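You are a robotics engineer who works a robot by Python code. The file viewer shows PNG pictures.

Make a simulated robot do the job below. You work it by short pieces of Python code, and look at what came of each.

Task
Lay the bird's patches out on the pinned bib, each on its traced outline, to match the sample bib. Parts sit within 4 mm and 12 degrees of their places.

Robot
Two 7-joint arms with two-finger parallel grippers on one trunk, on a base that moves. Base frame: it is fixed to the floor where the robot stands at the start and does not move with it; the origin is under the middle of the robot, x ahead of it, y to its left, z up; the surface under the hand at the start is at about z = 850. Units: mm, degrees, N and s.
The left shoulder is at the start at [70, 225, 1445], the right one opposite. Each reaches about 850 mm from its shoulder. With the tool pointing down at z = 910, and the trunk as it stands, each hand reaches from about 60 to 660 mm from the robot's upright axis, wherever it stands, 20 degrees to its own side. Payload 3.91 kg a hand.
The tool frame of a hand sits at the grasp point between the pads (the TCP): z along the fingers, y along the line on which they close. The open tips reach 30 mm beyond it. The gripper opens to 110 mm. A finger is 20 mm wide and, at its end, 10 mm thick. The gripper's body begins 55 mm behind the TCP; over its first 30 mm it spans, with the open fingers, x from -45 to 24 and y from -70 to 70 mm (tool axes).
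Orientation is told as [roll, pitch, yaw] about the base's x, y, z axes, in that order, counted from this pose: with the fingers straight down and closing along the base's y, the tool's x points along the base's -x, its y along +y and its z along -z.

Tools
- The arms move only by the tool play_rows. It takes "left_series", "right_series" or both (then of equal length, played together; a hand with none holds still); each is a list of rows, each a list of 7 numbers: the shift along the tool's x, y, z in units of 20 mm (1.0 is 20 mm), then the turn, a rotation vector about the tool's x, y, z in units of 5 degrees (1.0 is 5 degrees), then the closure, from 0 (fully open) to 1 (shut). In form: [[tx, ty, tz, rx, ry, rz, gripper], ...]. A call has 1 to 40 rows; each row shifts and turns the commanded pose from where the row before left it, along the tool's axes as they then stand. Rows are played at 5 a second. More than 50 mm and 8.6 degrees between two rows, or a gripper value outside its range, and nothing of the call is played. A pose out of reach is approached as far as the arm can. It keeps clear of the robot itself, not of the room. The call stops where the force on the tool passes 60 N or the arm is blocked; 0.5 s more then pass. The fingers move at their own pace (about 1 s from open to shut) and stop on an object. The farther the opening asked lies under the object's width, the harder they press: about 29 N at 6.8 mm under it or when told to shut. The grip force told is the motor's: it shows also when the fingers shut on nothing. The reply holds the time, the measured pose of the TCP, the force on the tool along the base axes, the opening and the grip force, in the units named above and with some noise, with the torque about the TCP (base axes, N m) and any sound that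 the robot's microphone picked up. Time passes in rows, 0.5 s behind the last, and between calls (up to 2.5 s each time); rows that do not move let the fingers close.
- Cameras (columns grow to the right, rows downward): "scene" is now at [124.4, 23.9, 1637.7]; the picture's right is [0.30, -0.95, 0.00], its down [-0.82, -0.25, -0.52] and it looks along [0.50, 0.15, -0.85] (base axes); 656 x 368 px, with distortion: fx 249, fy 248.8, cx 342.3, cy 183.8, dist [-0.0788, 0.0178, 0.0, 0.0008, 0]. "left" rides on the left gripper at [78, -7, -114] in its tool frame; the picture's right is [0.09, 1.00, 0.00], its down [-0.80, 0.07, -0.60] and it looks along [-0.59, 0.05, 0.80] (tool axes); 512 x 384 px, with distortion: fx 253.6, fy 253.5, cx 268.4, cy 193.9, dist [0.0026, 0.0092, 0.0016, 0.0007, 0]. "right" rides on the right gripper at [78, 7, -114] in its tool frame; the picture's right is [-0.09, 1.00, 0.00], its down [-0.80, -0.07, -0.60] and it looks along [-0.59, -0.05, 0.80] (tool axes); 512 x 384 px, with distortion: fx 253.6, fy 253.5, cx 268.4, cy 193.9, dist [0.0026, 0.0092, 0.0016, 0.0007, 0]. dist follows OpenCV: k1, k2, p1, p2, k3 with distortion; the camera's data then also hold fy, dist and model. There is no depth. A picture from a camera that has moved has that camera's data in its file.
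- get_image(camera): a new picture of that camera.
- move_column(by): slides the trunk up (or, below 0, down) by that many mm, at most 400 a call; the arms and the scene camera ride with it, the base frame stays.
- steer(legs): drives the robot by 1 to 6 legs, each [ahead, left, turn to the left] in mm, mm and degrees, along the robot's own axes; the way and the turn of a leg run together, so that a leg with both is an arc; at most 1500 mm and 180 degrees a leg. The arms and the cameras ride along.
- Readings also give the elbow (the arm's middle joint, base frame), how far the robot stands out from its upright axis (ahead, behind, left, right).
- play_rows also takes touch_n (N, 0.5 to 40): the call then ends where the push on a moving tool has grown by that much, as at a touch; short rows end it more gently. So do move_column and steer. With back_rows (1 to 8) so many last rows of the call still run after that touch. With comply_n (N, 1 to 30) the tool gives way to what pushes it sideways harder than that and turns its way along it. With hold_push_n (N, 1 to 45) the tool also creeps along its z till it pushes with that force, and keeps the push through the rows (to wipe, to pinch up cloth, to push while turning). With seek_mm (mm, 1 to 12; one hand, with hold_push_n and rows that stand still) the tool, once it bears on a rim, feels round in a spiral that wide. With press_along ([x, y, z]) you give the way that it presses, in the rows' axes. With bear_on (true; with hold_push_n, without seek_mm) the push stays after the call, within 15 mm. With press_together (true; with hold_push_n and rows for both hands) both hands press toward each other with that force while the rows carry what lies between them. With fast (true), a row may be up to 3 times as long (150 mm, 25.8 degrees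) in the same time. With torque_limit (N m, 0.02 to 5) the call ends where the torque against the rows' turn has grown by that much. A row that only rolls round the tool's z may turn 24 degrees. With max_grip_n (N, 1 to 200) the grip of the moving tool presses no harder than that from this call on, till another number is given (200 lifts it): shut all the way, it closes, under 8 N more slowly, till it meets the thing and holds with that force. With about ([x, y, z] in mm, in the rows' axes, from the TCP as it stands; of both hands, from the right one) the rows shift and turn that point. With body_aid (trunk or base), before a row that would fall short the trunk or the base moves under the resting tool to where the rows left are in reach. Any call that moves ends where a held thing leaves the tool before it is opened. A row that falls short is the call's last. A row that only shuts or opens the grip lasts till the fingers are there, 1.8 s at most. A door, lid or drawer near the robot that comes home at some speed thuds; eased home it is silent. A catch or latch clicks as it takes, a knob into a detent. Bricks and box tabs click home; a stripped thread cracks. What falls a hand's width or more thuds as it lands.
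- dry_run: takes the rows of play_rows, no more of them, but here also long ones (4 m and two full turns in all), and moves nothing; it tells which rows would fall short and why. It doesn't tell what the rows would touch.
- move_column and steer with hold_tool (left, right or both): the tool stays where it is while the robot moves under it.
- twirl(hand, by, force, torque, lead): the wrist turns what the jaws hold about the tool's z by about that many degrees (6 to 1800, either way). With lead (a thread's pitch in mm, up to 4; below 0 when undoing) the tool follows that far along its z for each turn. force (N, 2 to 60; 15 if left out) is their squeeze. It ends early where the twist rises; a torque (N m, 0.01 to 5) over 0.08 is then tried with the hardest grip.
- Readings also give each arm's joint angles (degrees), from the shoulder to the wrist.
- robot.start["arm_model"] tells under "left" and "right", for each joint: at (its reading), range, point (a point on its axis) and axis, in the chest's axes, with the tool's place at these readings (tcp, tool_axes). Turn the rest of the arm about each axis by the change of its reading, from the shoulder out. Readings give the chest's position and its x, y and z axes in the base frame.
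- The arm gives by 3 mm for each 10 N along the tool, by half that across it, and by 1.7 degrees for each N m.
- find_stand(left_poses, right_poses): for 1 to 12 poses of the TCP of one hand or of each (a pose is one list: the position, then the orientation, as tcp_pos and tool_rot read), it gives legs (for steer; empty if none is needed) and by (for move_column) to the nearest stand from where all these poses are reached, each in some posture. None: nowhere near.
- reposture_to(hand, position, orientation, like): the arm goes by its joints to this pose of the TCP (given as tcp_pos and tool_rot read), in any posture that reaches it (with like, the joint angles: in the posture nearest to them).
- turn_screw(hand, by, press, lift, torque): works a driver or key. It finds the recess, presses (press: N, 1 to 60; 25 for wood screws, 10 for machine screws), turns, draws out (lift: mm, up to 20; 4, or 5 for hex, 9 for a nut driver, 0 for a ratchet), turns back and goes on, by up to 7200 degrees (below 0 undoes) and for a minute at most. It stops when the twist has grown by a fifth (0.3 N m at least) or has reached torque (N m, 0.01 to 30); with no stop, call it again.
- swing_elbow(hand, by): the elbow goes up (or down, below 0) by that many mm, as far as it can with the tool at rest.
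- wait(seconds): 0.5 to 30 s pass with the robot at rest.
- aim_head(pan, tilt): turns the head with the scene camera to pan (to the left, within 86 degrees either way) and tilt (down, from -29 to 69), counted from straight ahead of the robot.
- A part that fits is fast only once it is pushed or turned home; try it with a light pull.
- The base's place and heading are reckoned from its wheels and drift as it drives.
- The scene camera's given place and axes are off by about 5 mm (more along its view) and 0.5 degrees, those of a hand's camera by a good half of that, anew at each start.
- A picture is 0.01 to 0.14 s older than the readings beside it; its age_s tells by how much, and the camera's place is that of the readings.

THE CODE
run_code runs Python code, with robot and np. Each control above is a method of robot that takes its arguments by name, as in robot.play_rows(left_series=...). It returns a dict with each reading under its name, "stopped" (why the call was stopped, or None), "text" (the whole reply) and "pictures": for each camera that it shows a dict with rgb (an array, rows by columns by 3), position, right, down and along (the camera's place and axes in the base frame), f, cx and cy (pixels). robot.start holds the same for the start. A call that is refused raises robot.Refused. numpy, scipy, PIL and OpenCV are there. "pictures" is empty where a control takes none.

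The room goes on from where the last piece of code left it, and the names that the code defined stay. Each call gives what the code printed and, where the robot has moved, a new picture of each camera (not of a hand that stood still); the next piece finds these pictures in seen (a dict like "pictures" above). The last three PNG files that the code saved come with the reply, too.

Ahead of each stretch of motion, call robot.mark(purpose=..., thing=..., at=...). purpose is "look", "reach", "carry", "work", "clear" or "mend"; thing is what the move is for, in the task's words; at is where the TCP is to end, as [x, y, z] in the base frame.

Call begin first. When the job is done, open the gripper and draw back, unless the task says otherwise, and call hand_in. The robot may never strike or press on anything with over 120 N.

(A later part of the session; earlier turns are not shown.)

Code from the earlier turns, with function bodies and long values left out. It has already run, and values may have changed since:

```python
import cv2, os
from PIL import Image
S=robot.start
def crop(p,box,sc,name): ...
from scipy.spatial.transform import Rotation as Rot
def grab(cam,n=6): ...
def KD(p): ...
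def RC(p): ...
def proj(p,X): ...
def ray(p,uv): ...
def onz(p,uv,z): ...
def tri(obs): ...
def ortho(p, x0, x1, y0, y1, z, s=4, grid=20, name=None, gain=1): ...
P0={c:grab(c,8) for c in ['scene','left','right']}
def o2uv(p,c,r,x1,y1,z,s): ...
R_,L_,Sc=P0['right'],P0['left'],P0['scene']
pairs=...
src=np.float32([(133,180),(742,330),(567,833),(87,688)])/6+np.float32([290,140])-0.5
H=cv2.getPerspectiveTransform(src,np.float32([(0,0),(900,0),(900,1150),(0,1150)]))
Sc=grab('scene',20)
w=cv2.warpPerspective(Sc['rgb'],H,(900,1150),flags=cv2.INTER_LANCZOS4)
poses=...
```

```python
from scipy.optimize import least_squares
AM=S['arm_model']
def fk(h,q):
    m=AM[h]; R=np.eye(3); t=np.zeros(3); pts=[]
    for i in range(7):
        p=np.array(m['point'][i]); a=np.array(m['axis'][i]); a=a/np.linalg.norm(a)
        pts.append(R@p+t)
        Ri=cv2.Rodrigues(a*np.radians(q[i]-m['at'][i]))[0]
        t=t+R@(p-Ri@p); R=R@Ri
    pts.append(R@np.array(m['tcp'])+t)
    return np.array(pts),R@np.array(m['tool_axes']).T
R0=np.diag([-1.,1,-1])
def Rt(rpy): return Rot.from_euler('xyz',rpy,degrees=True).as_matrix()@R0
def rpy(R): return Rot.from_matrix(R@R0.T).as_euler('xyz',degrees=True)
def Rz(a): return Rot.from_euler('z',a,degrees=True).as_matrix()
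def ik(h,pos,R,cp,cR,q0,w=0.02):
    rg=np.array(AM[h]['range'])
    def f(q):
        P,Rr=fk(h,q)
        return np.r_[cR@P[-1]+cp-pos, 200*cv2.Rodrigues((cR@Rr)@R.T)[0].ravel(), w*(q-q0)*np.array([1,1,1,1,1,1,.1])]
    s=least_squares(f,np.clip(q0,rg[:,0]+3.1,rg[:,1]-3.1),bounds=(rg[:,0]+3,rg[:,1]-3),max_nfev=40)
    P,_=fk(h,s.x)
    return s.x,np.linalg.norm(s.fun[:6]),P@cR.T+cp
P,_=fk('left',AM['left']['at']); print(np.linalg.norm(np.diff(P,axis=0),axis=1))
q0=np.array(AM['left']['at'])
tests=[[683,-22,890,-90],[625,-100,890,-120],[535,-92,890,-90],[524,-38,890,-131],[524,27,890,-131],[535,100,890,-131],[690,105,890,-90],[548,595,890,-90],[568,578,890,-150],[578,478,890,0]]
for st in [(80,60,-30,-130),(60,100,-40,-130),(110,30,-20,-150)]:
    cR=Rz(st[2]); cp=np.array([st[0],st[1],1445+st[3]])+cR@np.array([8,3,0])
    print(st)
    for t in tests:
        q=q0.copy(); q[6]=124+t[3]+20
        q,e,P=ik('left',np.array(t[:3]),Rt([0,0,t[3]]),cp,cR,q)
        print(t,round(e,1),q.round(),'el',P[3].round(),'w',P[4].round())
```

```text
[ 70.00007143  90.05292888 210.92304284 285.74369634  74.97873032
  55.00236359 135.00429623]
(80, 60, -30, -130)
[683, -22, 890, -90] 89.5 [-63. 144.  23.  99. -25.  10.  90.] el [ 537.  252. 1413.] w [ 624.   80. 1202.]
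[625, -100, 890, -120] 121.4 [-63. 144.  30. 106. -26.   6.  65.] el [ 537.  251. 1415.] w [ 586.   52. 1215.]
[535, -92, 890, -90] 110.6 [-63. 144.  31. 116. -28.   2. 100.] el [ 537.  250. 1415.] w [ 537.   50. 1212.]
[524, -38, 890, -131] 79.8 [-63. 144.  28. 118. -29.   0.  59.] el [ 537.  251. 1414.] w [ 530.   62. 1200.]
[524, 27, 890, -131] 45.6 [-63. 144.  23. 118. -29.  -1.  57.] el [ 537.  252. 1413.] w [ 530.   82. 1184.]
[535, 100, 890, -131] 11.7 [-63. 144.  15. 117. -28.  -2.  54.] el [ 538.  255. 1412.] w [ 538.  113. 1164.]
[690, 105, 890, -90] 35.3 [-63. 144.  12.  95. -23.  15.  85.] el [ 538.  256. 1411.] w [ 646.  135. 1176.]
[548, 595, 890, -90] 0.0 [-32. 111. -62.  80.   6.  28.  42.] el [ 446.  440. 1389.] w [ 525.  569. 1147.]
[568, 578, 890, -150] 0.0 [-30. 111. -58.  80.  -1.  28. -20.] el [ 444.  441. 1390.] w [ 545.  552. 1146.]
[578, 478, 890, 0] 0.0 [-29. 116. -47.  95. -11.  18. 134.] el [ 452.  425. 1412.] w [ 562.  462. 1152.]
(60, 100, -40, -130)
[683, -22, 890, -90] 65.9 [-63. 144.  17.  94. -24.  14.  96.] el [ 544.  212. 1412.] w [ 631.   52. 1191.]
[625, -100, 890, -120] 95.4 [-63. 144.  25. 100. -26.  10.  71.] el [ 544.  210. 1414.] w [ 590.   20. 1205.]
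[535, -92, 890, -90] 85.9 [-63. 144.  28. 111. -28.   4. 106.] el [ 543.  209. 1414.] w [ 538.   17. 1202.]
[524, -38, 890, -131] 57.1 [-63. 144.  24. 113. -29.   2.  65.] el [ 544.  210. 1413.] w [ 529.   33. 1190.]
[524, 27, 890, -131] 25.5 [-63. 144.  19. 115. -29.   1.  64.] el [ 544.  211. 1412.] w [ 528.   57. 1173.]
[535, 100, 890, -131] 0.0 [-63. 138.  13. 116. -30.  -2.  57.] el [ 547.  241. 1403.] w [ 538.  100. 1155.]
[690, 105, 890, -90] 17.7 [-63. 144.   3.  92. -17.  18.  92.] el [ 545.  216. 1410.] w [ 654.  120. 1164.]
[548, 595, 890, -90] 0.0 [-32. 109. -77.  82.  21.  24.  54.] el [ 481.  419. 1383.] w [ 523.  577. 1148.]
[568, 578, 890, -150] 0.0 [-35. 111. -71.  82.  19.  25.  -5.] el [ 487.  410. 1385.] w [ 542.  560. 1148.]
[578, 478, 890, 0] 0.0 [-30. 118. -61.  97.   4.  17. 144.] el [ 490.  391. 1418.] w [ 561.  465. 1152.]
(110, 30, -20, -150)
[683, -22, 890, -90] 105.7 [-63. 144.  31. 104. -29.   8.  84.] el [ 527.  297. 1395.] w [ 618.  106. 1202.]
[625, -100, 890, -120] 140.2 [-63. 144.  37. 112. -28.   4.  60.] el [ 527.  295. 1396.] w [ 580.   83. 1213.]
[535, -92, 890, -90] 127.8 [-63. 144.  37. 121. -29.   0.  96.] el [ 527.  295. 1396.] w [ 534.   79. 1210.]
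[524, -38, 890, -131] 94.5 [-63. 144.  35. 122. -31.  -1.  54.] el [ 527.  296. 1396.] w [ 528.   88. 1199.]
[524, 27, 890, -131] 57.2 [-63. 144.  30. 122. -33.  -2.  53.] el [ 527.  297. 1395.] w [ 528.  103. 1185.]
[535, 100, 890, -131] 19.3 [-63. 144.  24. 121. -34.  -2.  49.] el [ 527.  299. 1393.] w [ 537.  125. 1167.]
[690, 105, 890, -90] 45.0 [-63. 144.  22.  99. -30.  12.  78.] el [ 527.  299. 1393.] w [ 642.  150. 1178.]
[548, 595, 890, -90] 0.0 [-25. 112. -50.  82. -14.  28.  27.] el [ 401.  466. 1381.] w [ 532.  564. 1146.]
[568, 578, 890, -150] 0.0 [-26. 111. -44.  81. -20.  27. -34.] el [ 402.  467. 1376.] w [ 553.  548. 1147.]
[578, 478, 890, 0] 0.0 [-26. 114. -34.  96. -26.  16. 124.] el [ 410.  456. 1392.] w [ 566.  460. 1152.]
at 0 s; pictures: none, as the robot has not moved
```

```python
def segd(a,b,c,d):
    t=np.linspace(0,1,40)[:,None]; A=a+(b-a)*t; B=c+(d-c)*t
    return np.linalg.norm(A[:,None]-B[None],axis=2).min()
E0,E1=np.array([450,-55,1115.]),np.array([448,207,1115.])
q,e,P=ik('left',np.array(S['left_tcp_pos']),Rt([0,0,0]),np.array(S['chest position']),np.array(S['chest axes']).T,np.array([100,50,-120,95,-60,20,100.]));print(q.round(),e,P[3])
for st in [(80,60,-30,-130),(80,0,-20,-150),(60,60,-35,-150),(110,30,-20,-150)]:
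    cR=Rz(st[2]); cp=np.array([st[0],st[1],1445+st[3]])+cR@np.array([8,3,0])
    print(st)
    for t in tests:
        q=np.array([90,40,-115,70,-50,30,110.]); q[6]=124+t[3]
        q,e,P=ik('left',np.array(t[:3]),Rt([0,0,t[3]]),cp,cR,q)
        print(t,round(e,1),q.round(),'el',P[3].round(),'w',P[4].round(),'clr',segd(P[3],P[4],E0,E1).round())
```

```text
[ 116.   61. -124.   90.  -79.   12.  116.] 0.002406297171592101 [ 217.97906345  480.16790457 1505.55377451]
(80, 60, -30, -130)
[683, -22, 890, -90] 0.0 [  90.   27. -126.   68.  -56.   12.   75.] el [ 554.  188. 1304.] w [ 667.  -26. 1153.] clr 197.0
[625, -100, 890, -120] 0.0 [  89.   16. -125.   69.  -57.   11.   56.] el [ 543.  133. 1302.] w [ 610. -101. 1153.] clr 162.0
[535, -92, 890, -90] 0.0 [  91.   19. -124.   89.  -57.    2.   99.] el [ 547.  148. 1310.] w [ 533.  -92. 1155.] clr 99.0
[524, -38, 890, -131] 0.0 [  92.   29. -125.   99.  -56.   -3.   58.] el [ 555.  197. 1315.] w [ 528.  -39. 1155.] clr 88.0
[524, 27, 890, -131] 0.0 [  93.   41. -127.  108.  -56.   -8.   53.] el [ 553.  261. 1316.] w [ 534.   26. 1154.] clr 94.0
[535, 100, 890, -131] 0.0 [  93.   56. -129.  113.  -56.  -11.   42.] el [ 531.  337. 1315.] w [ 550.  102. 1154.] clr 108.0
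[690, 105, 890, -90] 0.0 [  92.   48. -127.   81.  -55.    7.   64.] el [ 545.  296. 1312.] w [ 682.  101. 1154.] clr 203.0
[548, 595, 890, -90] 0.0 [  75.  109. -119.   75.  -49.   15.    1.] el [ 332.  510. 1327.] w [ 548.  576. 1152.] clr 358.0
[568, 578, 890, -150] 0.0 [  76.  106. -118.   74.  -51.   14.  -58.] el [ 344.  506. 1323.] w [ 567.  560. 1153.] clr 349.0
[578, 478, 890, 0] 0.0 [  77.  105. -114.   90.  -54.    3.  105.] el [ 347.  505. 1322.] w [ 577.  474. 1155.] clr 295.0
(80, 0, -20, -150)
[683, -22, 890, -90] 0.0 [  91.   21. -125.   66.  -58.   15.   69.] el [ 525.  177. 1293.] w [ 665.  -29. 1153.] clr 180.0
[625, -100, 890, -120] 0.0 [  91.   12. -124.   70.  -59.   12.   51.] el [ 519.  130. 1294.] w [ 609. -103. 1153.] clr 155.0
[535, -92, 890, -90] 0.0 [  93.   17. -122.   91.  -59.    3.   94.] el [ 523.  153. 1303.] w [ 532.  -92. 1155.] clr 97.0
[524, -38, 890, -131] 0.0 [  94.   27. -123.  101.  -58.   -2.   52.] el [ 524.  205. 1305.] w [ 527.  -38. 1155.] clr 87.0
[524, 27, 890, -131] 0.0 [  95.   39. -126.  109.  -58.   -6.   46.] el [ 514.  268. 1307.] w [ 532.   27. 1155.] clr 91.0
[535, 100, 890, -131] 0.0 [  96.   53. -127.  112.  -58.   -8.   34.] el [ 485.  338. 1305.] w [ 545.  103. 1154.] clr 104.0
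[690, 105, 890, -90] 0.0 [  93.   41. -126.   76.  -58.   10.   58.] el [ 511.  278. 1300.] w [ 679.   98. 1154.] clr 181.0
[548, 595, 890, -90] 0.0 [  83.   94. -118.   60.  -59.   17.   -9.] el [ 322.  472. 1288.] w [ 551.  573. 1152.] clr 328.0
[568, 578, 890, -150] 0.0 [  84.   92. -119.   60.  -59.   17.  -67.] el [ 335.  467. 1286.] w [ 570.  557. 1152.] clr 318.0
[578, 478, 890, 0] 0.0 [  86.   94. -115.   80.  -62.    5.   97.] el [ 325.  471. 1288.] w [ 577.  471. 1155.] clr 281.0
(60, 60, -35, -150)
[683, -22, 890, -90] 0.0 [  92.   36. -126.   71.  -58.   13.   74.] el [ 548.  190. 1297.] w [ 667.  -27. 1153.] clr 193.0
[625, -100, 890, -120] 0.0 [  92.   25. -125.   73.  -58.   12.   55.] el [ 541.  136. 1297.] w [ 610. -101. 1153.] clr 161.0
[535, -92, 890, -90] 0.0 [  94.   28. -124.   93.  -58.    2.   99.] el [ 544.  151. 1305.] w [ 532.  -92. 1155.] clr 98.0
[524, -38, 890, -131] 0.0 [  95.   38. -125.  103.  -58.   -3.   57.] el [ 548.  202. 1308.] w [ 527.  -38. 1155.] clr 87.0
[524, 27, 890, -131] 0.0 [  96.   51. -127.  111.  -58.   -7.   51.] el [ 541.  269. 1306.] w [ 534.   27. 1154.] clr 93.0
[535, 100, 890, -131] 0.0 [  95.   67. -127.  115.  -60.  -11.   39.] el [ 512.  347. 1297.] w [ 549.  102. 1154.] clr 107.0
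[690, 105, 890, -90] 0.0 [  95.   56. -126.   82.  -58.    7.   62.] el [ 534.  297. 1300.] w [ 682.  101. 1154.] clr 193.0
[548, 595, 890, -90] 0.0 [  73.  113. -117.   72.  -51.   18.   -1.] el [ 329.  492. 1316.] w [ 548.  572. 1151.] clr 346.0
[568, 578, 890, -150] 0.0 [  74.  111. -116.   72.  -53.   17.  -59.] el [ 341.  489. 1312.] w [ 568.  556. 1152.] clr 336.0
[578, 478, 890, 0] 0.0 [  75.  111. -111.   89.  -56.    6.  103.] el [ 339.  490. 1312.] w [ 576.  470. 1155.] clr 288.0
(110, 30, -20, -150)
[683, -22, 890, -90] 0.0 [  92.   19. -124.   71.  -58.   12.   75.] el [ 554.  195. 1295.] w [ 667.  -26. 1153.] clr 195.0
[625, -100, 890, -120] 0.0 [  91.    8. -123.   72.  -59.   11.   56.] el [ 545.  139. 1294.] w [ 610. -101. 1153.] clr 161.0
[535, -92, 890, -90] 0.1 [  88.   14. -115.   90.  -65.   -2.   96.] el [ 550.  166. 1277.] w [ 537.  -92. 1155.] clr 102.0
[524, -38, 890, -131] 0.0 [  94.   21. -123.  102.  -59.   -3.   59.] el [ 555.  203. 1305.] w [ 527.  -39. 1155.] clr 87.0
[524, 27, 890, -131] 0.0 [  95.   33. -125.  111.  -58.   -7.   54.] el [ 551.  268. 1307.] w [ 533.   26. 1154.] clr 92.0
[535, 100, 890, -131] 0.0 [  95.   48. -127.  116.  -58.  -10.   43.] el [ 528.  343. 1306.] w [ 548.  101. 1154.] clr 106.0
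[690, 105, 890, -90] 0.0 [  94.   39. -126.   83.  -58.    7.   65.] el [ 543.  302. 1303.] w [ 682.  101. 1154.] clr 198.0
[548, 595, 890, -90] 0.0 [  80.  102. -113.   75.  -58.   10.   -5.] el [ 312.  513. 1297.] w [ 549.  581. 1154.] clr 358.0
[568, 578, 890, -150] 0.0 [  82.  100. -114.   74.  -60.   10.  -63.] el [ 325.  509. 1293.] w [ 569.  566. 1154.] clr 348.0
[578, 478, 890, 0] 0.0 [  83.   99. -113.   91.  -61.    1.  102.] el [ 329.  509. 1292.] w [ 578.  477. 1155.] clr 296.0
at 0 s; pictures: none, as the robot has not moved
```

```python
for st in [(70,50,-35,-120)]:
    cR=Rz(st[2]); cp=np.array([st[0],st[1],1445+st[3]])+cR@np.array([8,3,0])
    print(st)
    for t in tests:
        q=np.array([90,40,-115,70,-50,30,110.]); q[6]=124+t[3]
        q,e,P=ik('left',np.array(t[:3]),Rt([0,0,t[3]]),cp,cR,q)
        print(t,round(e,1),q.round(),'el',P[3].round(),'w',P[4].round(),'clr',segd(P[3],P[4],E0,E1).round())
for st in [(30,10,-50,-190)]:
    cR=Rz(st[2]); cp=np.array([st[0],st[1],1445+st[3]])+cR@np.array([8,3,0])
    print(st)
    for t in tests:
        q=q0.copy(); q[6]=124+t[3]+20
        q,e,P=ik('left',np.array(t[:3]),Rt([0,0,t[3]]),cp,cR,q)
        print(t,round(e,1),q.round(),'el',P[3].round(),'w',P[4].round())
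print(onz(R_,[(70,160),(12,15),(30,15),(125,150),(70,105)],870))
print(robot.dry_run(left_series=[[-3,-5,0,0,0,8,0]]))
crop(R_,(0,0,140,230),4,'a.png')
```

```text
(70, 50, -35, -120)
[683, -22, 890, -90] 0.0 [  89.   36. -126.   72.  -55.   10.   74.] el [ 558.  184. 1312.] w [ 670.  -26. 1154.] clr 203.0
[625, -100, 890, -120] 0.0 [  89.   26. -125.   74.  -55.    9.   56.] el [ 551.  130. 1311.] w [ 613. -101. 1154.] clr 167.0
[535, -92, 890, -90] 0.0 [  90.   28. -125.   92.  -55.   -1.   99.] el [ 554.  142. 1318.] w [ 536.  -92. 1155.] clr 102.0
[524, -38, 890, -131] 0.0 [  91.   38. -127.  102.  -55.   -6.   56.] el [ 559.  192. 1321.] w [ 532.  -39. 1155.] clr 91.0
[524, 27, 890, -131] 0.0 [  92.   50. -129.  110.  -54.  -11.   50.] el [ 552.  258. 1321.] w [ 538.   27. 1154.] clr 96.0
[535, 100, 890, -131] 0.0 [  91.   66. -129.  114.  -55.  -14.   37.] el [ 523.  335. 1317.] w [ 552.  104. 1153.] clr 110.0
[690, 105, 890, -90] 0.0 [  91.   57. -127.   82.  -54.    5.   62.] el [ 543.  289. 1318.] w [ 684.  102. 1155.] clr 205.0
[548, 595, 890, -90] 0.0 [  74.  110. -126.   69.  -43.   21.    2.] el [ 351.  479. 1338.] w [ 547.  568. 1150.] clr 342.0
[568, 578, 890, -150] 0.0 [  75.  108. -125.   69.  -44.   20.  -57.] el [ 362.  475. 1335.] w [ 566.  552. 1150.] clr 333.0
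[578, 478, 890, 0] 0.0 [  74.  109. -117.   86.  -48.    7.  104.] el [ 358.  477. 1339.] w [ 576.  469. 1154.] clr 287.0
(30, 10, -50, -190)
[683, -22, 890, -90] 0.0 [-59. 117.  23.  89. -52.  15.  73.] el [ 535.  167. 1317.] w [ 664.  -28. 1152.]
[625, -100, 890, -120] 0.0 [-59. 133.  19.  96. -42.  16.  63.] el [ 534.   95. 1350.] w [ 604.  -99. 1152.]
[535, -92, 890, -90] 0.0 [-58. 126.  25. 113. -49.   4. 100.] el [ 536.  126. 1341.] w [ 530.  -91. 1155.]
[524, -38, 890, -131] 0.0 [-49. 115.  17. 120. -53.  -2.  53.] el [ 527.  189. 1329.] w [ 526.  -38. 1155.]
[524, 27, 890, -131] 0.0 [-26. 118. -15. 126. -41.  -1.  47.] el [ 503.  215. 1369.] w [ 526.   27. 1155.]
[535, 100, 890, -131] 0.1 [-16. 126. -39. 126. -26.   2.  38.] el [ 479.  215. 1411.] w [ 532.   99. 1155.]
[690, 105, 890, -90] 0.0 [-26. 109. -15.  92. -48.  16.  60.] el [ 504.  240. 1331.] w [ 672.   95. 1152.]
[548, 595, 890, -90] 0.2 [-63.  79. -90.  27.  73.  21.  99.] el [ 429.  338. 1222.] w [ 521.  599. 1150.]
[568, 578, 890, -150] 0.1 [-63.  85. -86.  34.  69.  24.  36.] el [ 449.  323. 1233.] w [ 537.  581. 1148.]
[578, 478, 890, 0] 0.1 [  -8.  113. -103.   79.   23.   32.  148.] el [ 472.  277. 1353.] w [ 544.  456. 1143.]
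[[ 684.9450006  -394.37343099  870.        ]
 [ 497.46254996 -353.75006707  870.        ]
 [ 498.68651732 -333.50322406  870.        ]
 [ 675.32140731 -298.49757317  870.        ]
 [ 600.6296733  -345.87304046  870.        ]]
{'stopped': None, 'text': 'every row is in reach', 'every row is in reach': '', 'pictures': {}}
at 0 s; pictures: scene, a.png
```

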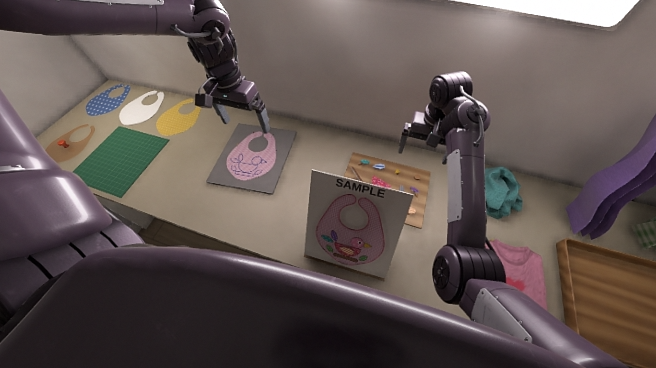

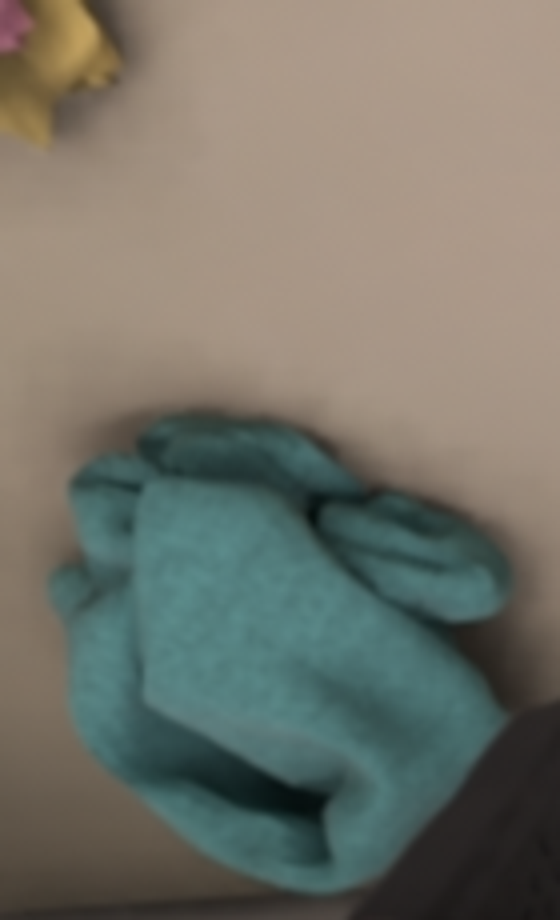

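```python
cp=np.array(S['chest position']);cR=np.array(S['chest axes']).T
q1,e,P=ik('left',np.array([416,365,1210]),Rt([0,0,-75]),cp,cR,np.array([110,60,-128,100,-65,0,50.]));print(q1.round(),e,P[3])
for t in np.linspace(0,1,11):
    P,R=fk('left',q0+(q1-q0)*t); print((cR@P[-1]+cp).round(),(cR@P[3]+cp).round(),rpy(cR@R).round())
```

```text
[ 139.   67. -144.  112.  -77.   13.   53.] 0.00804701965735998 [ 166.31358613  496.76106407 1531.51367813]
[ 487.  398. 1198.] [ 219.  456. 1569.] [ 0. -0. -0.]
[ 451.  478. 1227.] [ 161.  478. 1581.] [ 2. -3.  4.]
[ 408.  521. 1228.] [ 109.  496. 1570.] [ 0. -4.  5.]
[ 376.  527. 1207.] [  72.  510. 1541.] [-5. -5.  4.]
[ 364.  501. 1178.] [  56.  520. 1504.] [-11.  -6.  -1.]
[ 369.  455. 1154.] [  61.  525. 1469.] [-16.  -8. -10.]
[ 383.  403. 1144.] [  83.  525. 1445.] [-18. -12. -22.]
[ 397.  358. 1147.] [ 114.  522. 1440.] [-16. -14. -36.]
[ 407.  334. 1159.] [ 145.  516. 1455.] [-11. -13. -51.]
[ 414.  335. 1180.] [ 164.  508. 1487.] [ -5.  -8. -65.]
[ 416.  365. 1210.] [ 166.  497. 1532.] [ -0.   0. -75.]
at 0 s; pictures: none, as the robot has not moved
```

```python
def show(r):
    global last
    last=r
    print('t',r.get('t'),'stop',r['stopped'],'pos',r['left_tcp_pos'],'rot',r['left_tool_rot'],'F',r['left_contact_force'],'w',r['left_grip_width'],'gf',r['left_finger_force'],'q',r['left_joint angles'],'el',r['left_elbow'],'chest',r['chest position'])
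    for l in r['text'].split('\n'):
        if not l.startswith(('t:','left_','right_','trunk travel','robot x','stands out','chest','head pan')): print('  >>',l)
robot.mark(purpose='reach',thing='body patch',at=[416,365,1210])
r=robot.reposture_to(hand='left',position=[416,365,1210],orientation=[0,0,-75],like=[133,65,-138,110,-79,10,53]);show(r)
```

```text
t 6.5 stop None pos [417.5, 366.7, 1209.1] rot [-0.2, -0.2, -74.7] F [-0.3, 0.5, 0.1] w 109.7 gf 0.1 q [130.7, 71.1, -132.0, 112.2, -82.5, 10.3, 52.3] el [163.7, 505.1, 1510.7] chest [4.0, 2.5, 1444.6]
at 6 s; pictures: scene, left
```

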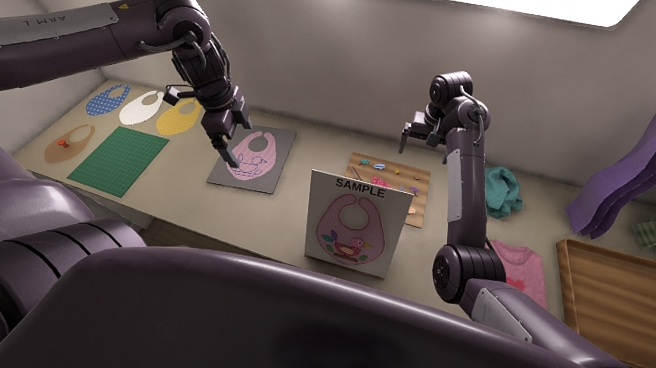

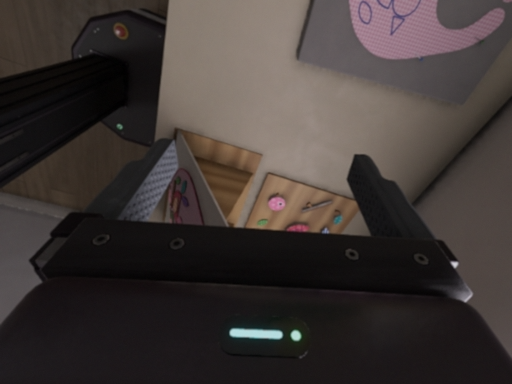

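```python
L1=grab('left',6)
crop(np.clip(L1['rgb']*1.7,0,255).astype(np.uint8),(150,100,380,240),5,'a.png')
robot.mark(purpose='reach',thing='body patch',at=[620,110,1090])
r=robot.steer(legs=[[53,70,-35]]);show(r);print(r['robot x, y, heading'],r['right_tcp_pos'])
if r['stopped'] is None:
    L2=grab('left',6)
    r=robot.move_column(by=-120);show(r);print(r['robot x, y, heading'],r['right_tcp_pos'])
    L3=grab('left',8)
    ortho(L3,420,740,-150,190,865,3.5,name='b.png',gain=1.3)
```

```text
t 8.7 stop None pos [619.4, 127.3, 1209.9] rot [-0.1, 0.0, -108.7] F [-0.5, -0.9, -0.5] w 109.7 gf 0.2 q [130.7, 71.0, -131.9, 112.4, -82.8, 10.1, 52.2] el [487.0, 379.7, 1505.8] chest [77.3, 51.7, 1444.1]
[69.8, 47.3, -33.7] [525.7, -327.9, 1123.1]
t 10.7 stop None pos [619.4, 125.5, 1089.6] rot [-0.1, 0.0, -108.7] F [0.0, 0.2, 0.3] w 109.7 gf 0.0 q [130.5, 71.0, -131.6, 112.3, -82.9, 10.1, 52.0] el [484.6, 382.6, 1387.0] chest [76.2, 50.7, 1324.5]
[69.8, 47.3, -33.7] [525.4, -329.9, 1003.3]
at 11 s; pictures: scene, right, left, a.png, b.png
```

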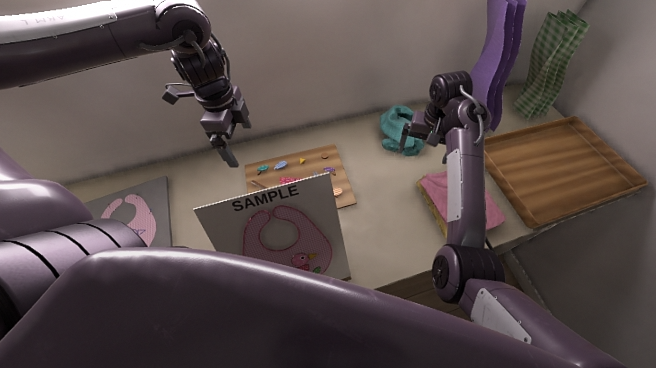

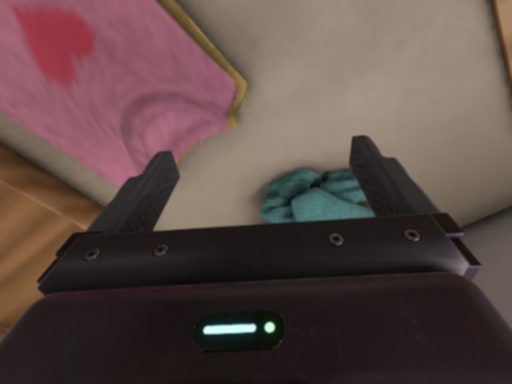

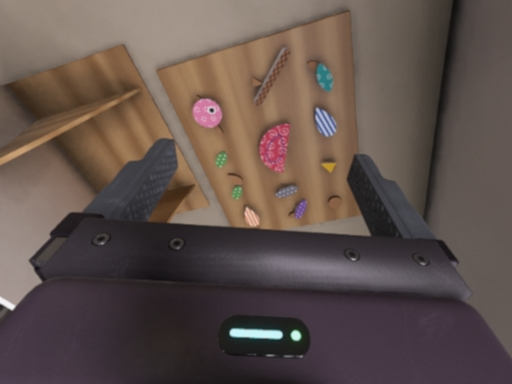

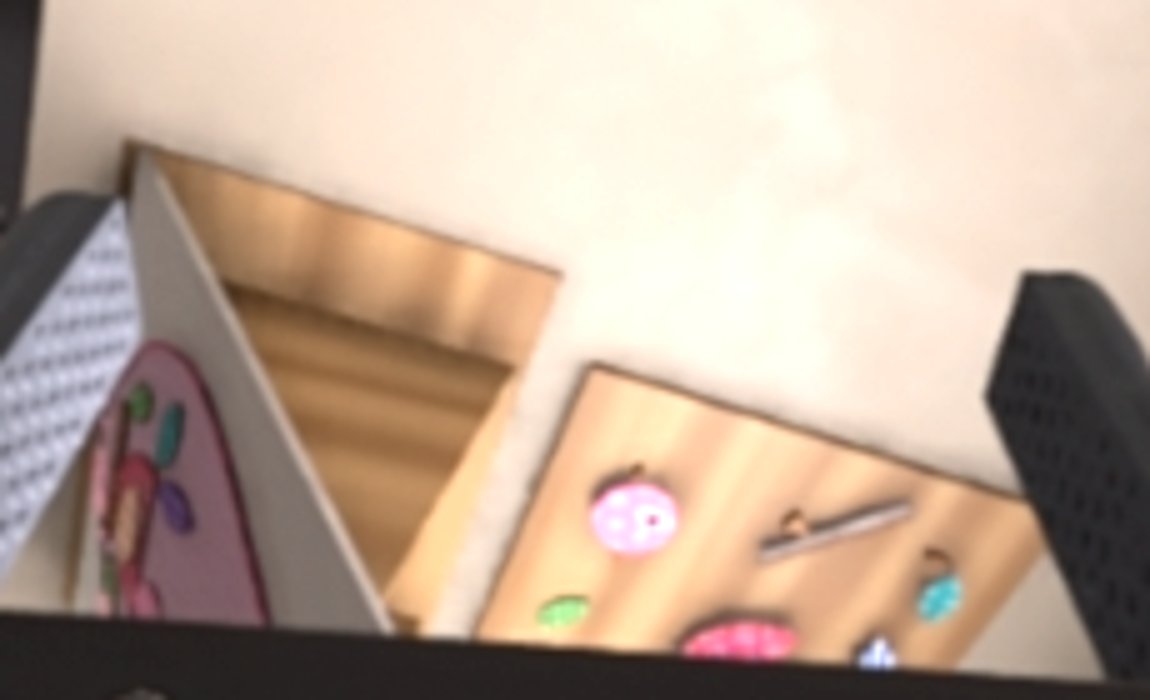

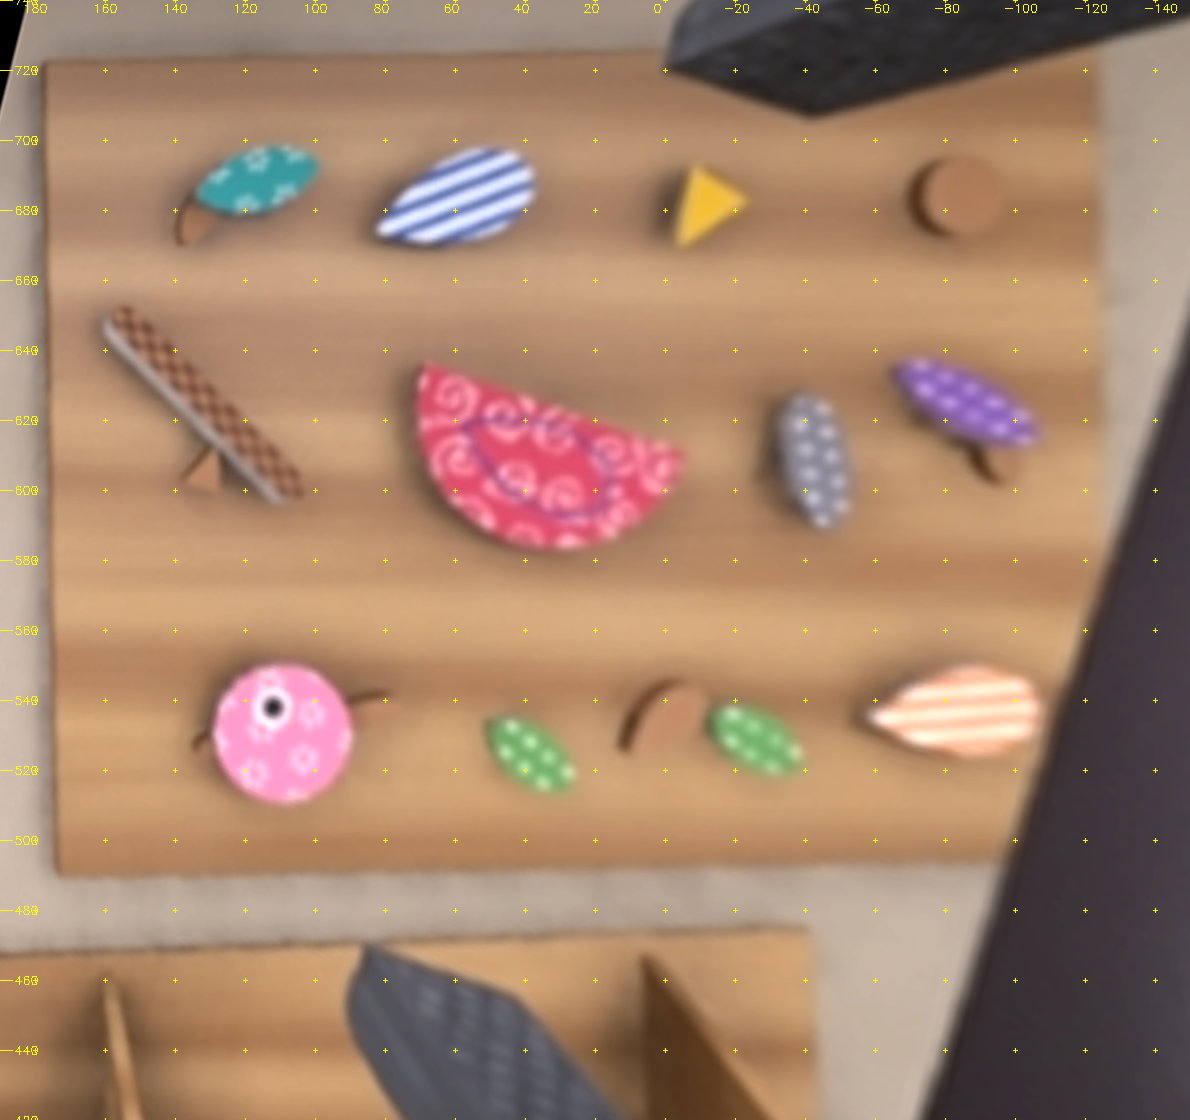

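```python
def camintool(r,p):
    R=Rt(r['left_tool_rot']); return R.T@(p['position']-np.array(r['left_tcp_pos'])), RC(p)@R
print(camintool(S,P0['left'])); print(camintool(last,L3)); print(L3['r'].keys(), L3['all'][:3],seen['left']['position'])
crop(np.clip(L3['rgb']*1.7,0,255).astype(np.uint8),(110,120,200,220),9,'a.png')
crop(np.clip(L3['rgb']*2.5,0,255).astype(np.uint8),(330,140,420,240),9,'b.png')
```

```text
(array([  77.48434854,   -9.23402853, -113.88405704]), array([[ 0.09082057,  0.99586674, -0.00103362],
       [-0.80141472,  0.07247082, -0.59370231],
       [-0.59117348,  0.05474874,  0.8046841 ]]))
(array([  77.45156777,   -5.61765043, -114.39036958]), array([[ 0.08615129,  0.99628156,  0.00100398],
       [-0.80208236,  0.06995602, -0.59310205],
       [-0.59096687,  0.05029123,  0.80512667]]))
dict_keys(['stopped', 'text', 'taken', 'pictures']) [array([ 639.1,  200.6, 1204. ]), array([ 639.1,  200.6, 1204. ]), array([ 639.1,  200.6, 1204. ])] [ 639.1  200.6 1204. ]
at 11 s; pictures: a.png, b.png
```

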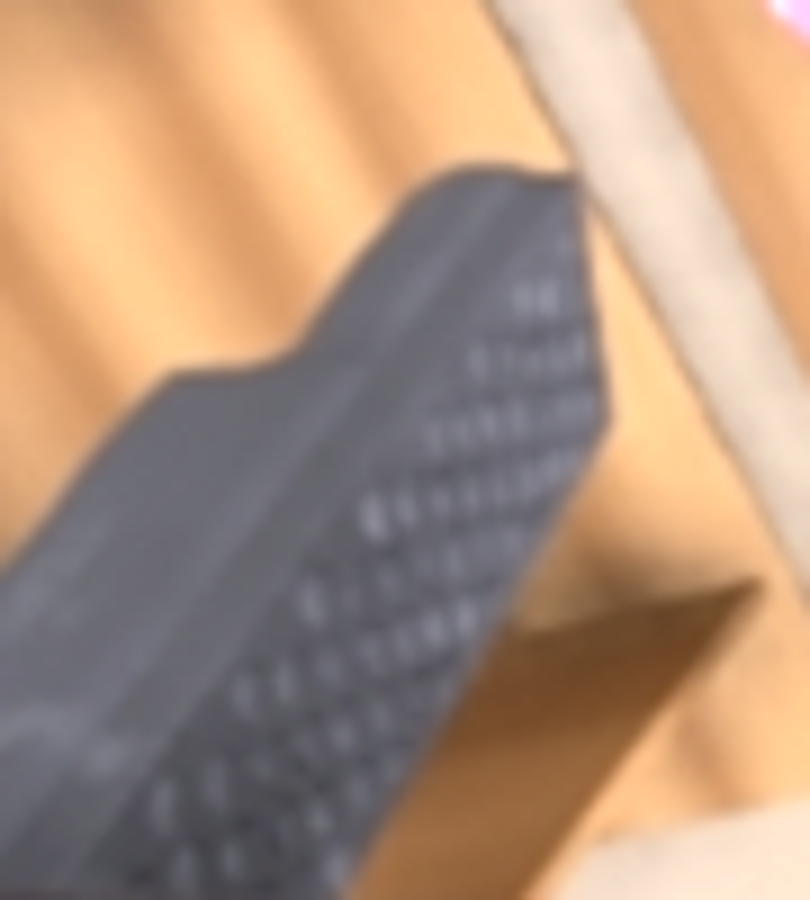

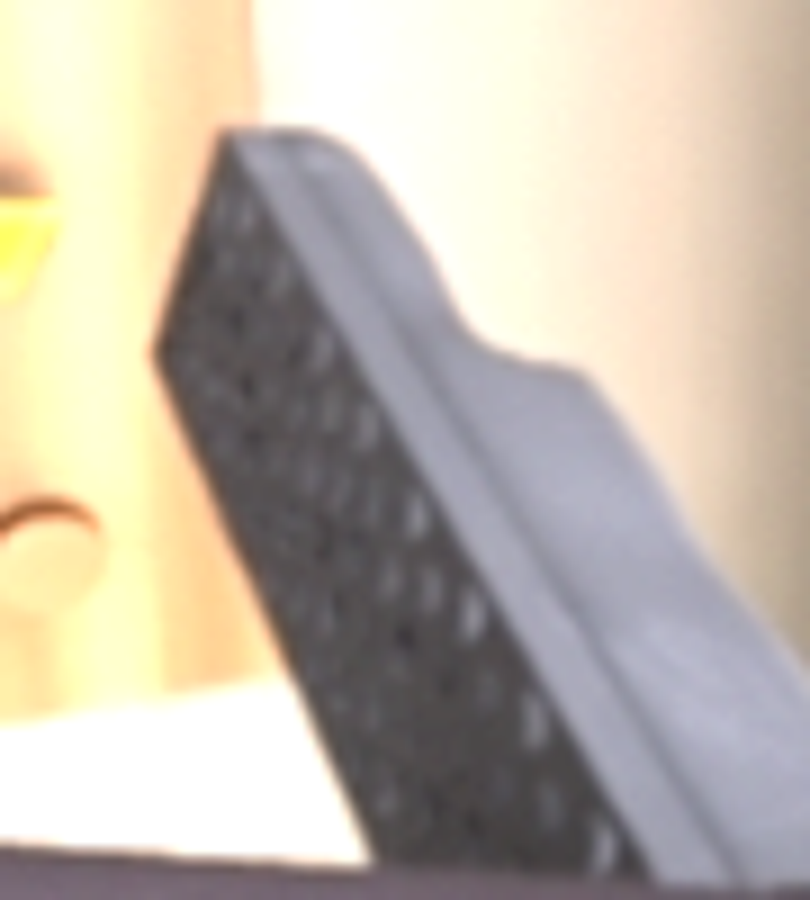

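```python
Rn=(camintool(S,P0['left'])[1]+camintool(last,L3)[1])/2
CT=dict(L3); CT.update(position=np.array([78,-7,-114.]),right=Rn[0],down=Rn[1],along=Rn[2])
FC=np.array([[10,-54.85,30],[-10,-54.85,30],[10,54.85,30],[-10,54.85,30]]); FU=np.array([(173.7,139.1),(177.5,166.7),(354.2,153.7),(346.4,178.6)])
print(proj(CT,FC)); print(onz(CT,FU,30))
from scipy.spatial.transform import Slerp
from scipy.ndimage import gaussian_filter1d
cur=dict(p=np.array(last['left_tcp_pos']),R=Rt(last['left_tool_rot']),g=0.0)
def G(w): return float(np.clip(1-w/110,0,1))
def mkrows(wps,step=40,astep=8,smooth=0,g_end=None,g_span=(0,1),nmin=1):
    # wps: list of (pos,[r,p,yaw]); yaw is interpolated as a number
    e0=rpy(cur['R']); e0[2]+=360*np.round((cur.get('yaw',e0[2])-e0[2])/360)
    W=np.array([np.r_[cur['p'],e0]]+[np.r_[p,e] for p,e in wps],float)
    d=np.maximum(np.linalg.norm(np.diff(W[:,:3],axis=0),axis=1)/step,np.linalg.norm(np.diff(W[:,3:],axis=0),axis=1)/astep)+1e-6
    s=np.r_[0,np.cumsum(d)]; N=2000; ss=np.linspace(0,s[-1],N)
    D=np.stack([np.interp(ss,s,W[:,i]) for i in range(6)],1)
    if smooth:
        E=np.r_[2*D[0]-D[:0:-1],D,2*D[-1]-D[-2::-1]]
        D=gaussian_filter1d(E,smooth*N/s[-1],axis=0)[N-1:2*N-1]
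    n=max(nmin,int(np.ceil(s[-1]+(1.4 if s[-1]>2 else 0))))
    v=np.ones(n)
    if s[-1]>2: v[0]=v[-1]=.45; v[1]=v[-2]=.85
    idx=np.round(np.cumsum(v)/v.sum()*(N-1)).astype(int)
    rows=[];p=cur['p'];R=cur['R'];g0=cur['g']; g1=g0 if g_end is None else g_end
    for k,i in enumerate(idx):
        p2=D[i,:3];R2=Rt(D[i,3:]); f=np.clip(((k+1)/n-g_span[0])/(g_span[1]-g_span[0]),0,1)
        rows.append([*map(float,R.T@(p2-p)/20),*map(float,Rot.from_matrix(R.T@R2).as_rotvec(degrees=True)/5),float(g0+(g1-g0)*f)]); p,R=p2,R2
    return rows,dict(p=p.copy(),R=R,g=g1,yaw=D[-1,5])
LOG=[]
def go(wps,step=40,astep=8,smooth=0,g_end=None,g_span=(0,.7),nmin=1,check=True,**kw):
    rows,new=mkrows(wps,step,astep,smooth,g_end,g_span,nmin)
    if check:
        t=robot.dry_run(left_series=rows)['text']
        if 'every row is in reach' not in t: print('DRY',t); raise Exception('reach')
    r=robot.play_rows(left_series=rows,**kw); cur.update(new); show(r)
    if r['stopped']: cur.update(p=np.array(r['left_tcp_pos']))
    print('   cmd',new['p'].round(1),'rows',len(rows),'cam',camintool(r,r['pictures']['left'])[0].round(1) if 'left' in r['pictures'] else '')
    return r
def snap(n=6):
    p=grab('left',n); p['tcp']=np.array(last['left_tcp_pos']); p['rot']=np.array(last['left_tool_rot']); p['cmd']=cur['p'].copy(); p['cmdR']=cur['R'].copy(); p['w']=last['left_grip_width']; p['last']={k:v for k,v in last.items() if k!='pictures'}
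    LOG.append(p); return p
L3=snap()
robot.mark(purpose='reach',thing='body patch',at=[604,38,950])
r=go([([604,38,950],[0,0,-109])],g_end=G(58))
A1=snap(); ortho(A1,500,720,-130,120,865,4.5,name='a.png',gain=1.2)
```

```text
[[179.83519111 137.32048289]
 [183.43566517 165.90919915]
 [356.94292567 151.73790056]
 [348.20264461 178.39476302]]
[[  8.49875745 -58.70300644  30.        ]
 [-10.94190002 -58.77908856  30.        ]
 [  8.50499309  53.53331767  30.        ]
 [-10.26993575  53.68556599  30.        ]]
t 12.8 stop None pos [602.7, 38.0, 951.8] rot [-0.1, 0.0, -109.2] F [-0.2, -0.6, -0.6] w 58.2 gf 0.1 q [99.6, 54.0, -123.6, 103.3, -63.5, -0.3, 61.9] el [538.2, 290.1, 1346.8] chest [77.2, 49.9, 1324.5]
  >> left joints allow a turn about the tool's z of: [240.0, -110.0]
   cmd [604.  38. 950.] rows 6 cam
at 13 s; pictures: scene, left, a.png
```

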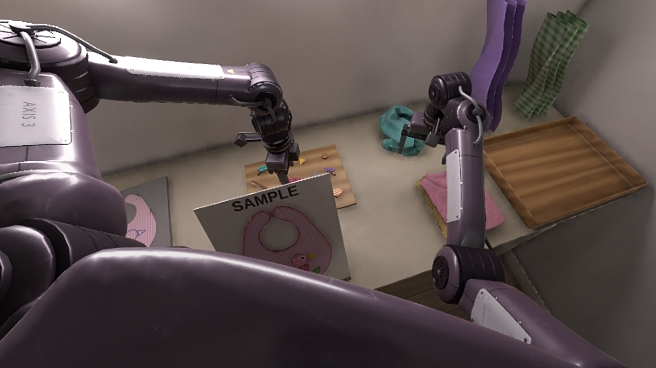

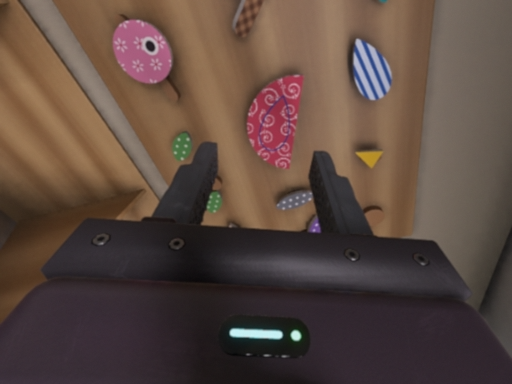

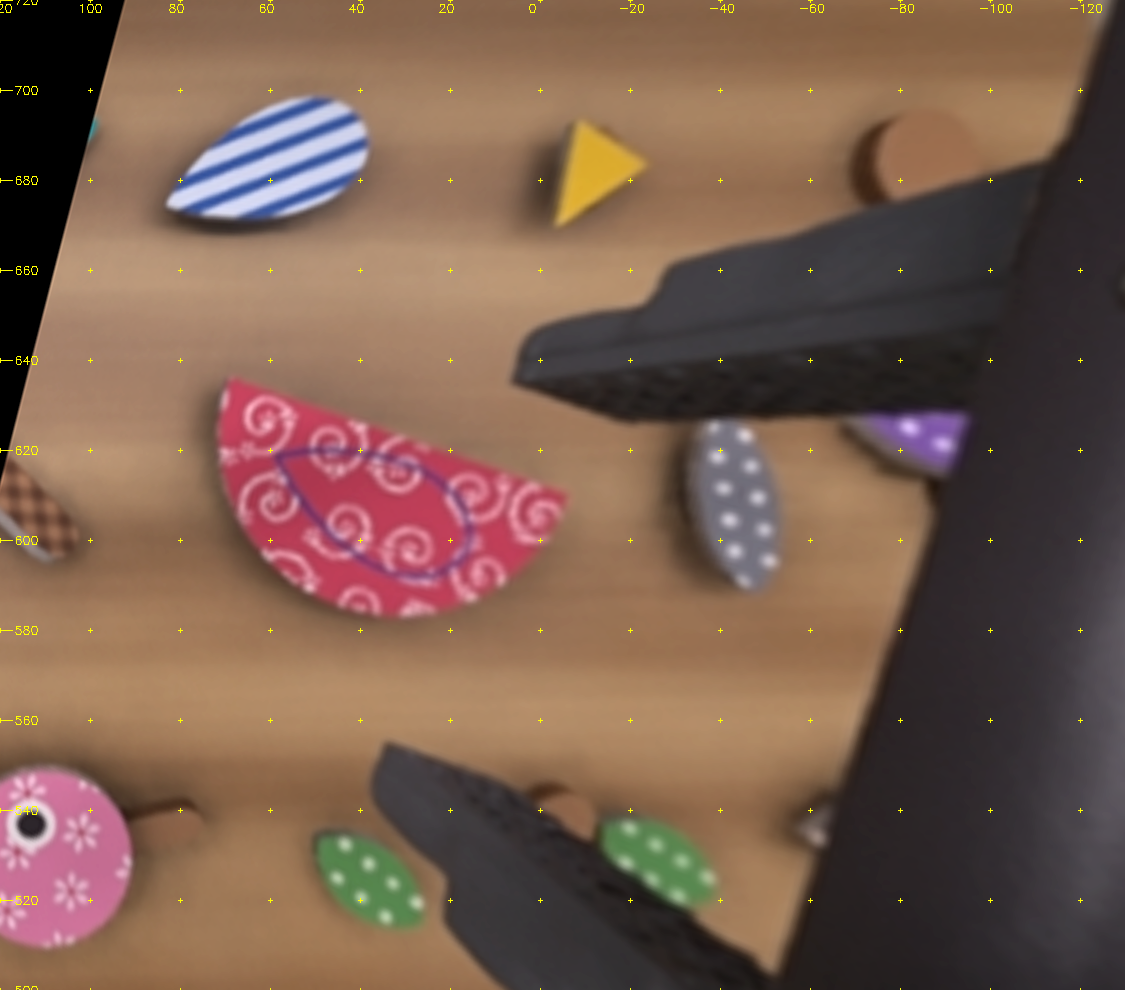

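```python
print(camintool(last,A1))
crop(np.clip(A1['rgb']*1.7,0,255).astype(np.uint8),(185,125,345,195),9,'a.png')
def match(pa,pb,c,half,z,s=4):
    a=ortho(pa,c[0]-half,c[0]+half,c[1]-half,c[1]+half,z,s); m=8
    b=ortho(pb,c[0]-half-m,c[0]+half+m,c[1]-half-m,c[1]+half+m,z,s)
    res=cv2.matchTemplate(b,a,cv2.TM_CCOEFF_NORMED); i,j=np.unravel_index(res.argmax(),res.shape)
    def sub(l,c_,r): return (l-r)/(2*(l-2*c_+r))
    di=i+sub(*res[i-1:i+2,j])-m*s; dj=j+sub(*res[i,j-1:j+2])-m*s
    return proj(pa,[c[0],c[1],z]),proj(pb,[c[0]-di/s,c[1]-dj/s,z]),res.max()
for k,c,h in [('body',(607,36),16),('blue',(685,58),14),('beak',(682,-12),12),('leaf',(525,38),12),('head',(531,108),14),('grey',(607,-43),12)]:
    a,b,sc=match(L3,A1,c,h,865); X,e=tri([(L3,a),(A1,b)]); 
    a,b2,sc=match(L3,L2,c,h,865); X2,e2=tri([(L2,b2),(A1,b)]); print(k,X.round(1),e,round(sc,2),X2.round(1),e2)
```

```text
(array([  78.30860569,   -7.03248063, -114.18789993]), array([[ 0.08862204,  0.99606346,  0.00193005],
       [-0.8004392 ,  0.07236988, -0.59502915],
       [-0.59282647,  0.0511878 ,  0.8037018 ]]))
body [607.1  37.3 867.7] [array([-0.1,  0. ]), array([ 0.2, -0. ])] 0.89 [610.8  55.1 913.8] [array([-0.3, -0. ]), array([0.7, 0. ])]
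blue [684.1  60.4 870. ] [array([-0.2, -0.2]), array([0.3, 0.3])] 0.98 [686.   59.1 863.1] [array([0.1, 0.2]), array([-0.1, -0.5])]
beak [681.5  -9.6 869.1] [array([0. , 0.1]), array([-0. , -0.2])] 0.97 [681.8  -8.8 869.6] [array([-0.2,  0.4]), array([ 0.5, -0.8])]
leaf [524.8  37.7 864.6] [array([-0. ,  0.1]), array([ 0. , -0.1])] 0.95 [526.6  39.6 868.5] [array([0.1, 0.3]), array([-0.2, -0.5])]
head [532.4 109.3 870.1] [array([-0.1,  0.1]), array([ 0.2, -0.2])] 0.97 [533.1 109.8 870.6] [array([-0.2,  0.5]), array([ 0.3, -1.3])]
grey [607.4 -39.4 870.1] [array([-0.1,  0. ]), array([ 0.1, -0.1])] 0.97 [608.2 -36.1 874.4] [array([-0.3,  0.1]), array([ 0.6, -0.1])]
at 13 s; pictures: a.png
```

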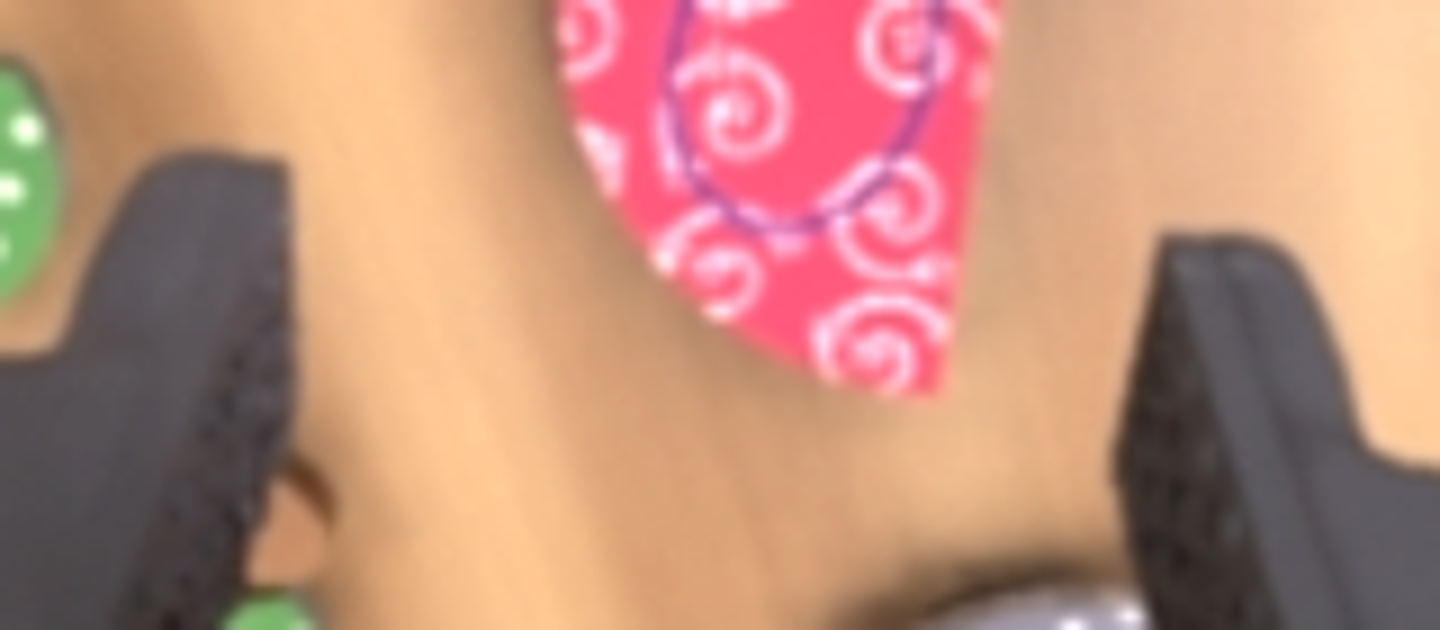

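```python
FC2=np.r_[FC,[[10,-29.1,30],[-10,-29.1,30],[10,29.1,30],[-10,29.1,30]]]; FU2=np.r_[FU,[(216.5,142.6),(217.3,170.0),(313.4,150.6),(308.2,176.2)]]
print(onz(CT,FU2,30).round(1))
Rn=RC(CT)
def ctf(x):
    c=dict(CT); R=Rn@Rot.from_rotvec(x[3:6],degrees=True).as_matrix().T
    c.update(position=np.array([78,-7,-114.])+x[:3],right=R[0],down=R[1],along=R[2]); return c
s=least_squares(lambda x:np.r_[(proj(ctf(x),FC2)-FU2).ravel()/.4,x[:3]/3,x[3:]/.25],np.zeros(6)); print(s.x.round(2),s.fun.round(1))
CAL=s.x.copy()
def toolof(p):
    # tool pose implied by the given camera pose
    R=RC(p).T@Rn; return p['position']-R@np.array([78,-7,-114.]),R
def cor(p,x=None):
    x=CAL if x is None else x
    t,R=toolof(p); c=ctf(x); q=dict(p); Rc=RC(c)@R.T
    q.update(position=t+R@c['position'],right=Rc[0],down=Rc[1],along=Rc[2]); return q
for k,c,h in [('body',(607,36),16),('blue',(685,58),14),('beak',(682,-12),12),('leaf',(525,38),12),('head',(531,108),14),('grey',(607,-43),12)]:
    a,b,sc=match(cor(L3),cor(A1),c,h,865); X,e=tri([(cor(L3),a),(cor(A1),b)]); print(k,X.round(1),e)
print(toolof(A1)[0],rpy(toolof(A1)[1]),toolof(L3)[0],rpy(toolof(L3)[1]))
```

```text
[[  8.5 -58.7  30. ]
 [-10.9 -58.8  30. ]
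 [  8.5  53.5  30. ]
 [-10.3  53.7  30. ]
 [  8.5 -32.8  30. ]
 [-11.2 -32.9  30. ]
 [  8.4  27.5  30. ]
 [-10.7  27.7  30. ]]
[-0.03  2.69  3.83 -0.06 -0.26  0.1 ] [-0.8 -1.5  0.3  2.1  0.9 -2.2 -1.4  3.2  1.5 -1.6  2.1  1.2 -0.5 -2.7
 -2.1  2.  -0.   0.9  1.3 -0.2 -1.1  0.4]
body [607.6  39.5 872. ] [array([-0.1,  0. ]), array([ 0.2, -0. ])]
blue [684.1  60.2 869.2] [array([-0.3, -0.3]), array([0.6, 0.5])]
beak [681.8 -10.8 866.5] [array([-0. , -0.1]), array([0. , 0.2])]
leaf [524.1  36.8 862. ] [array([ 0. , -0.1]), array([-0.1,  0.2])]
head [532.1 108.9 868.1] [array([ 0., -0.]), array([-0.1,  0.1])]
grey [606.2 -49.5 856. ] [array([ 0.1, -0. ]), array([-0.1,  0. ])]
[602.51074184  38.12961027 952.14718   ] [  -0.20075515   -0.12541459 -109.19172672] [ 620.25296432  124.6491999  1089.95937036] [-1.60052966e-01  1.58111708e-02 -1.08834328e+02]
at 13 s; pictures: none, as the robot has not moved
```

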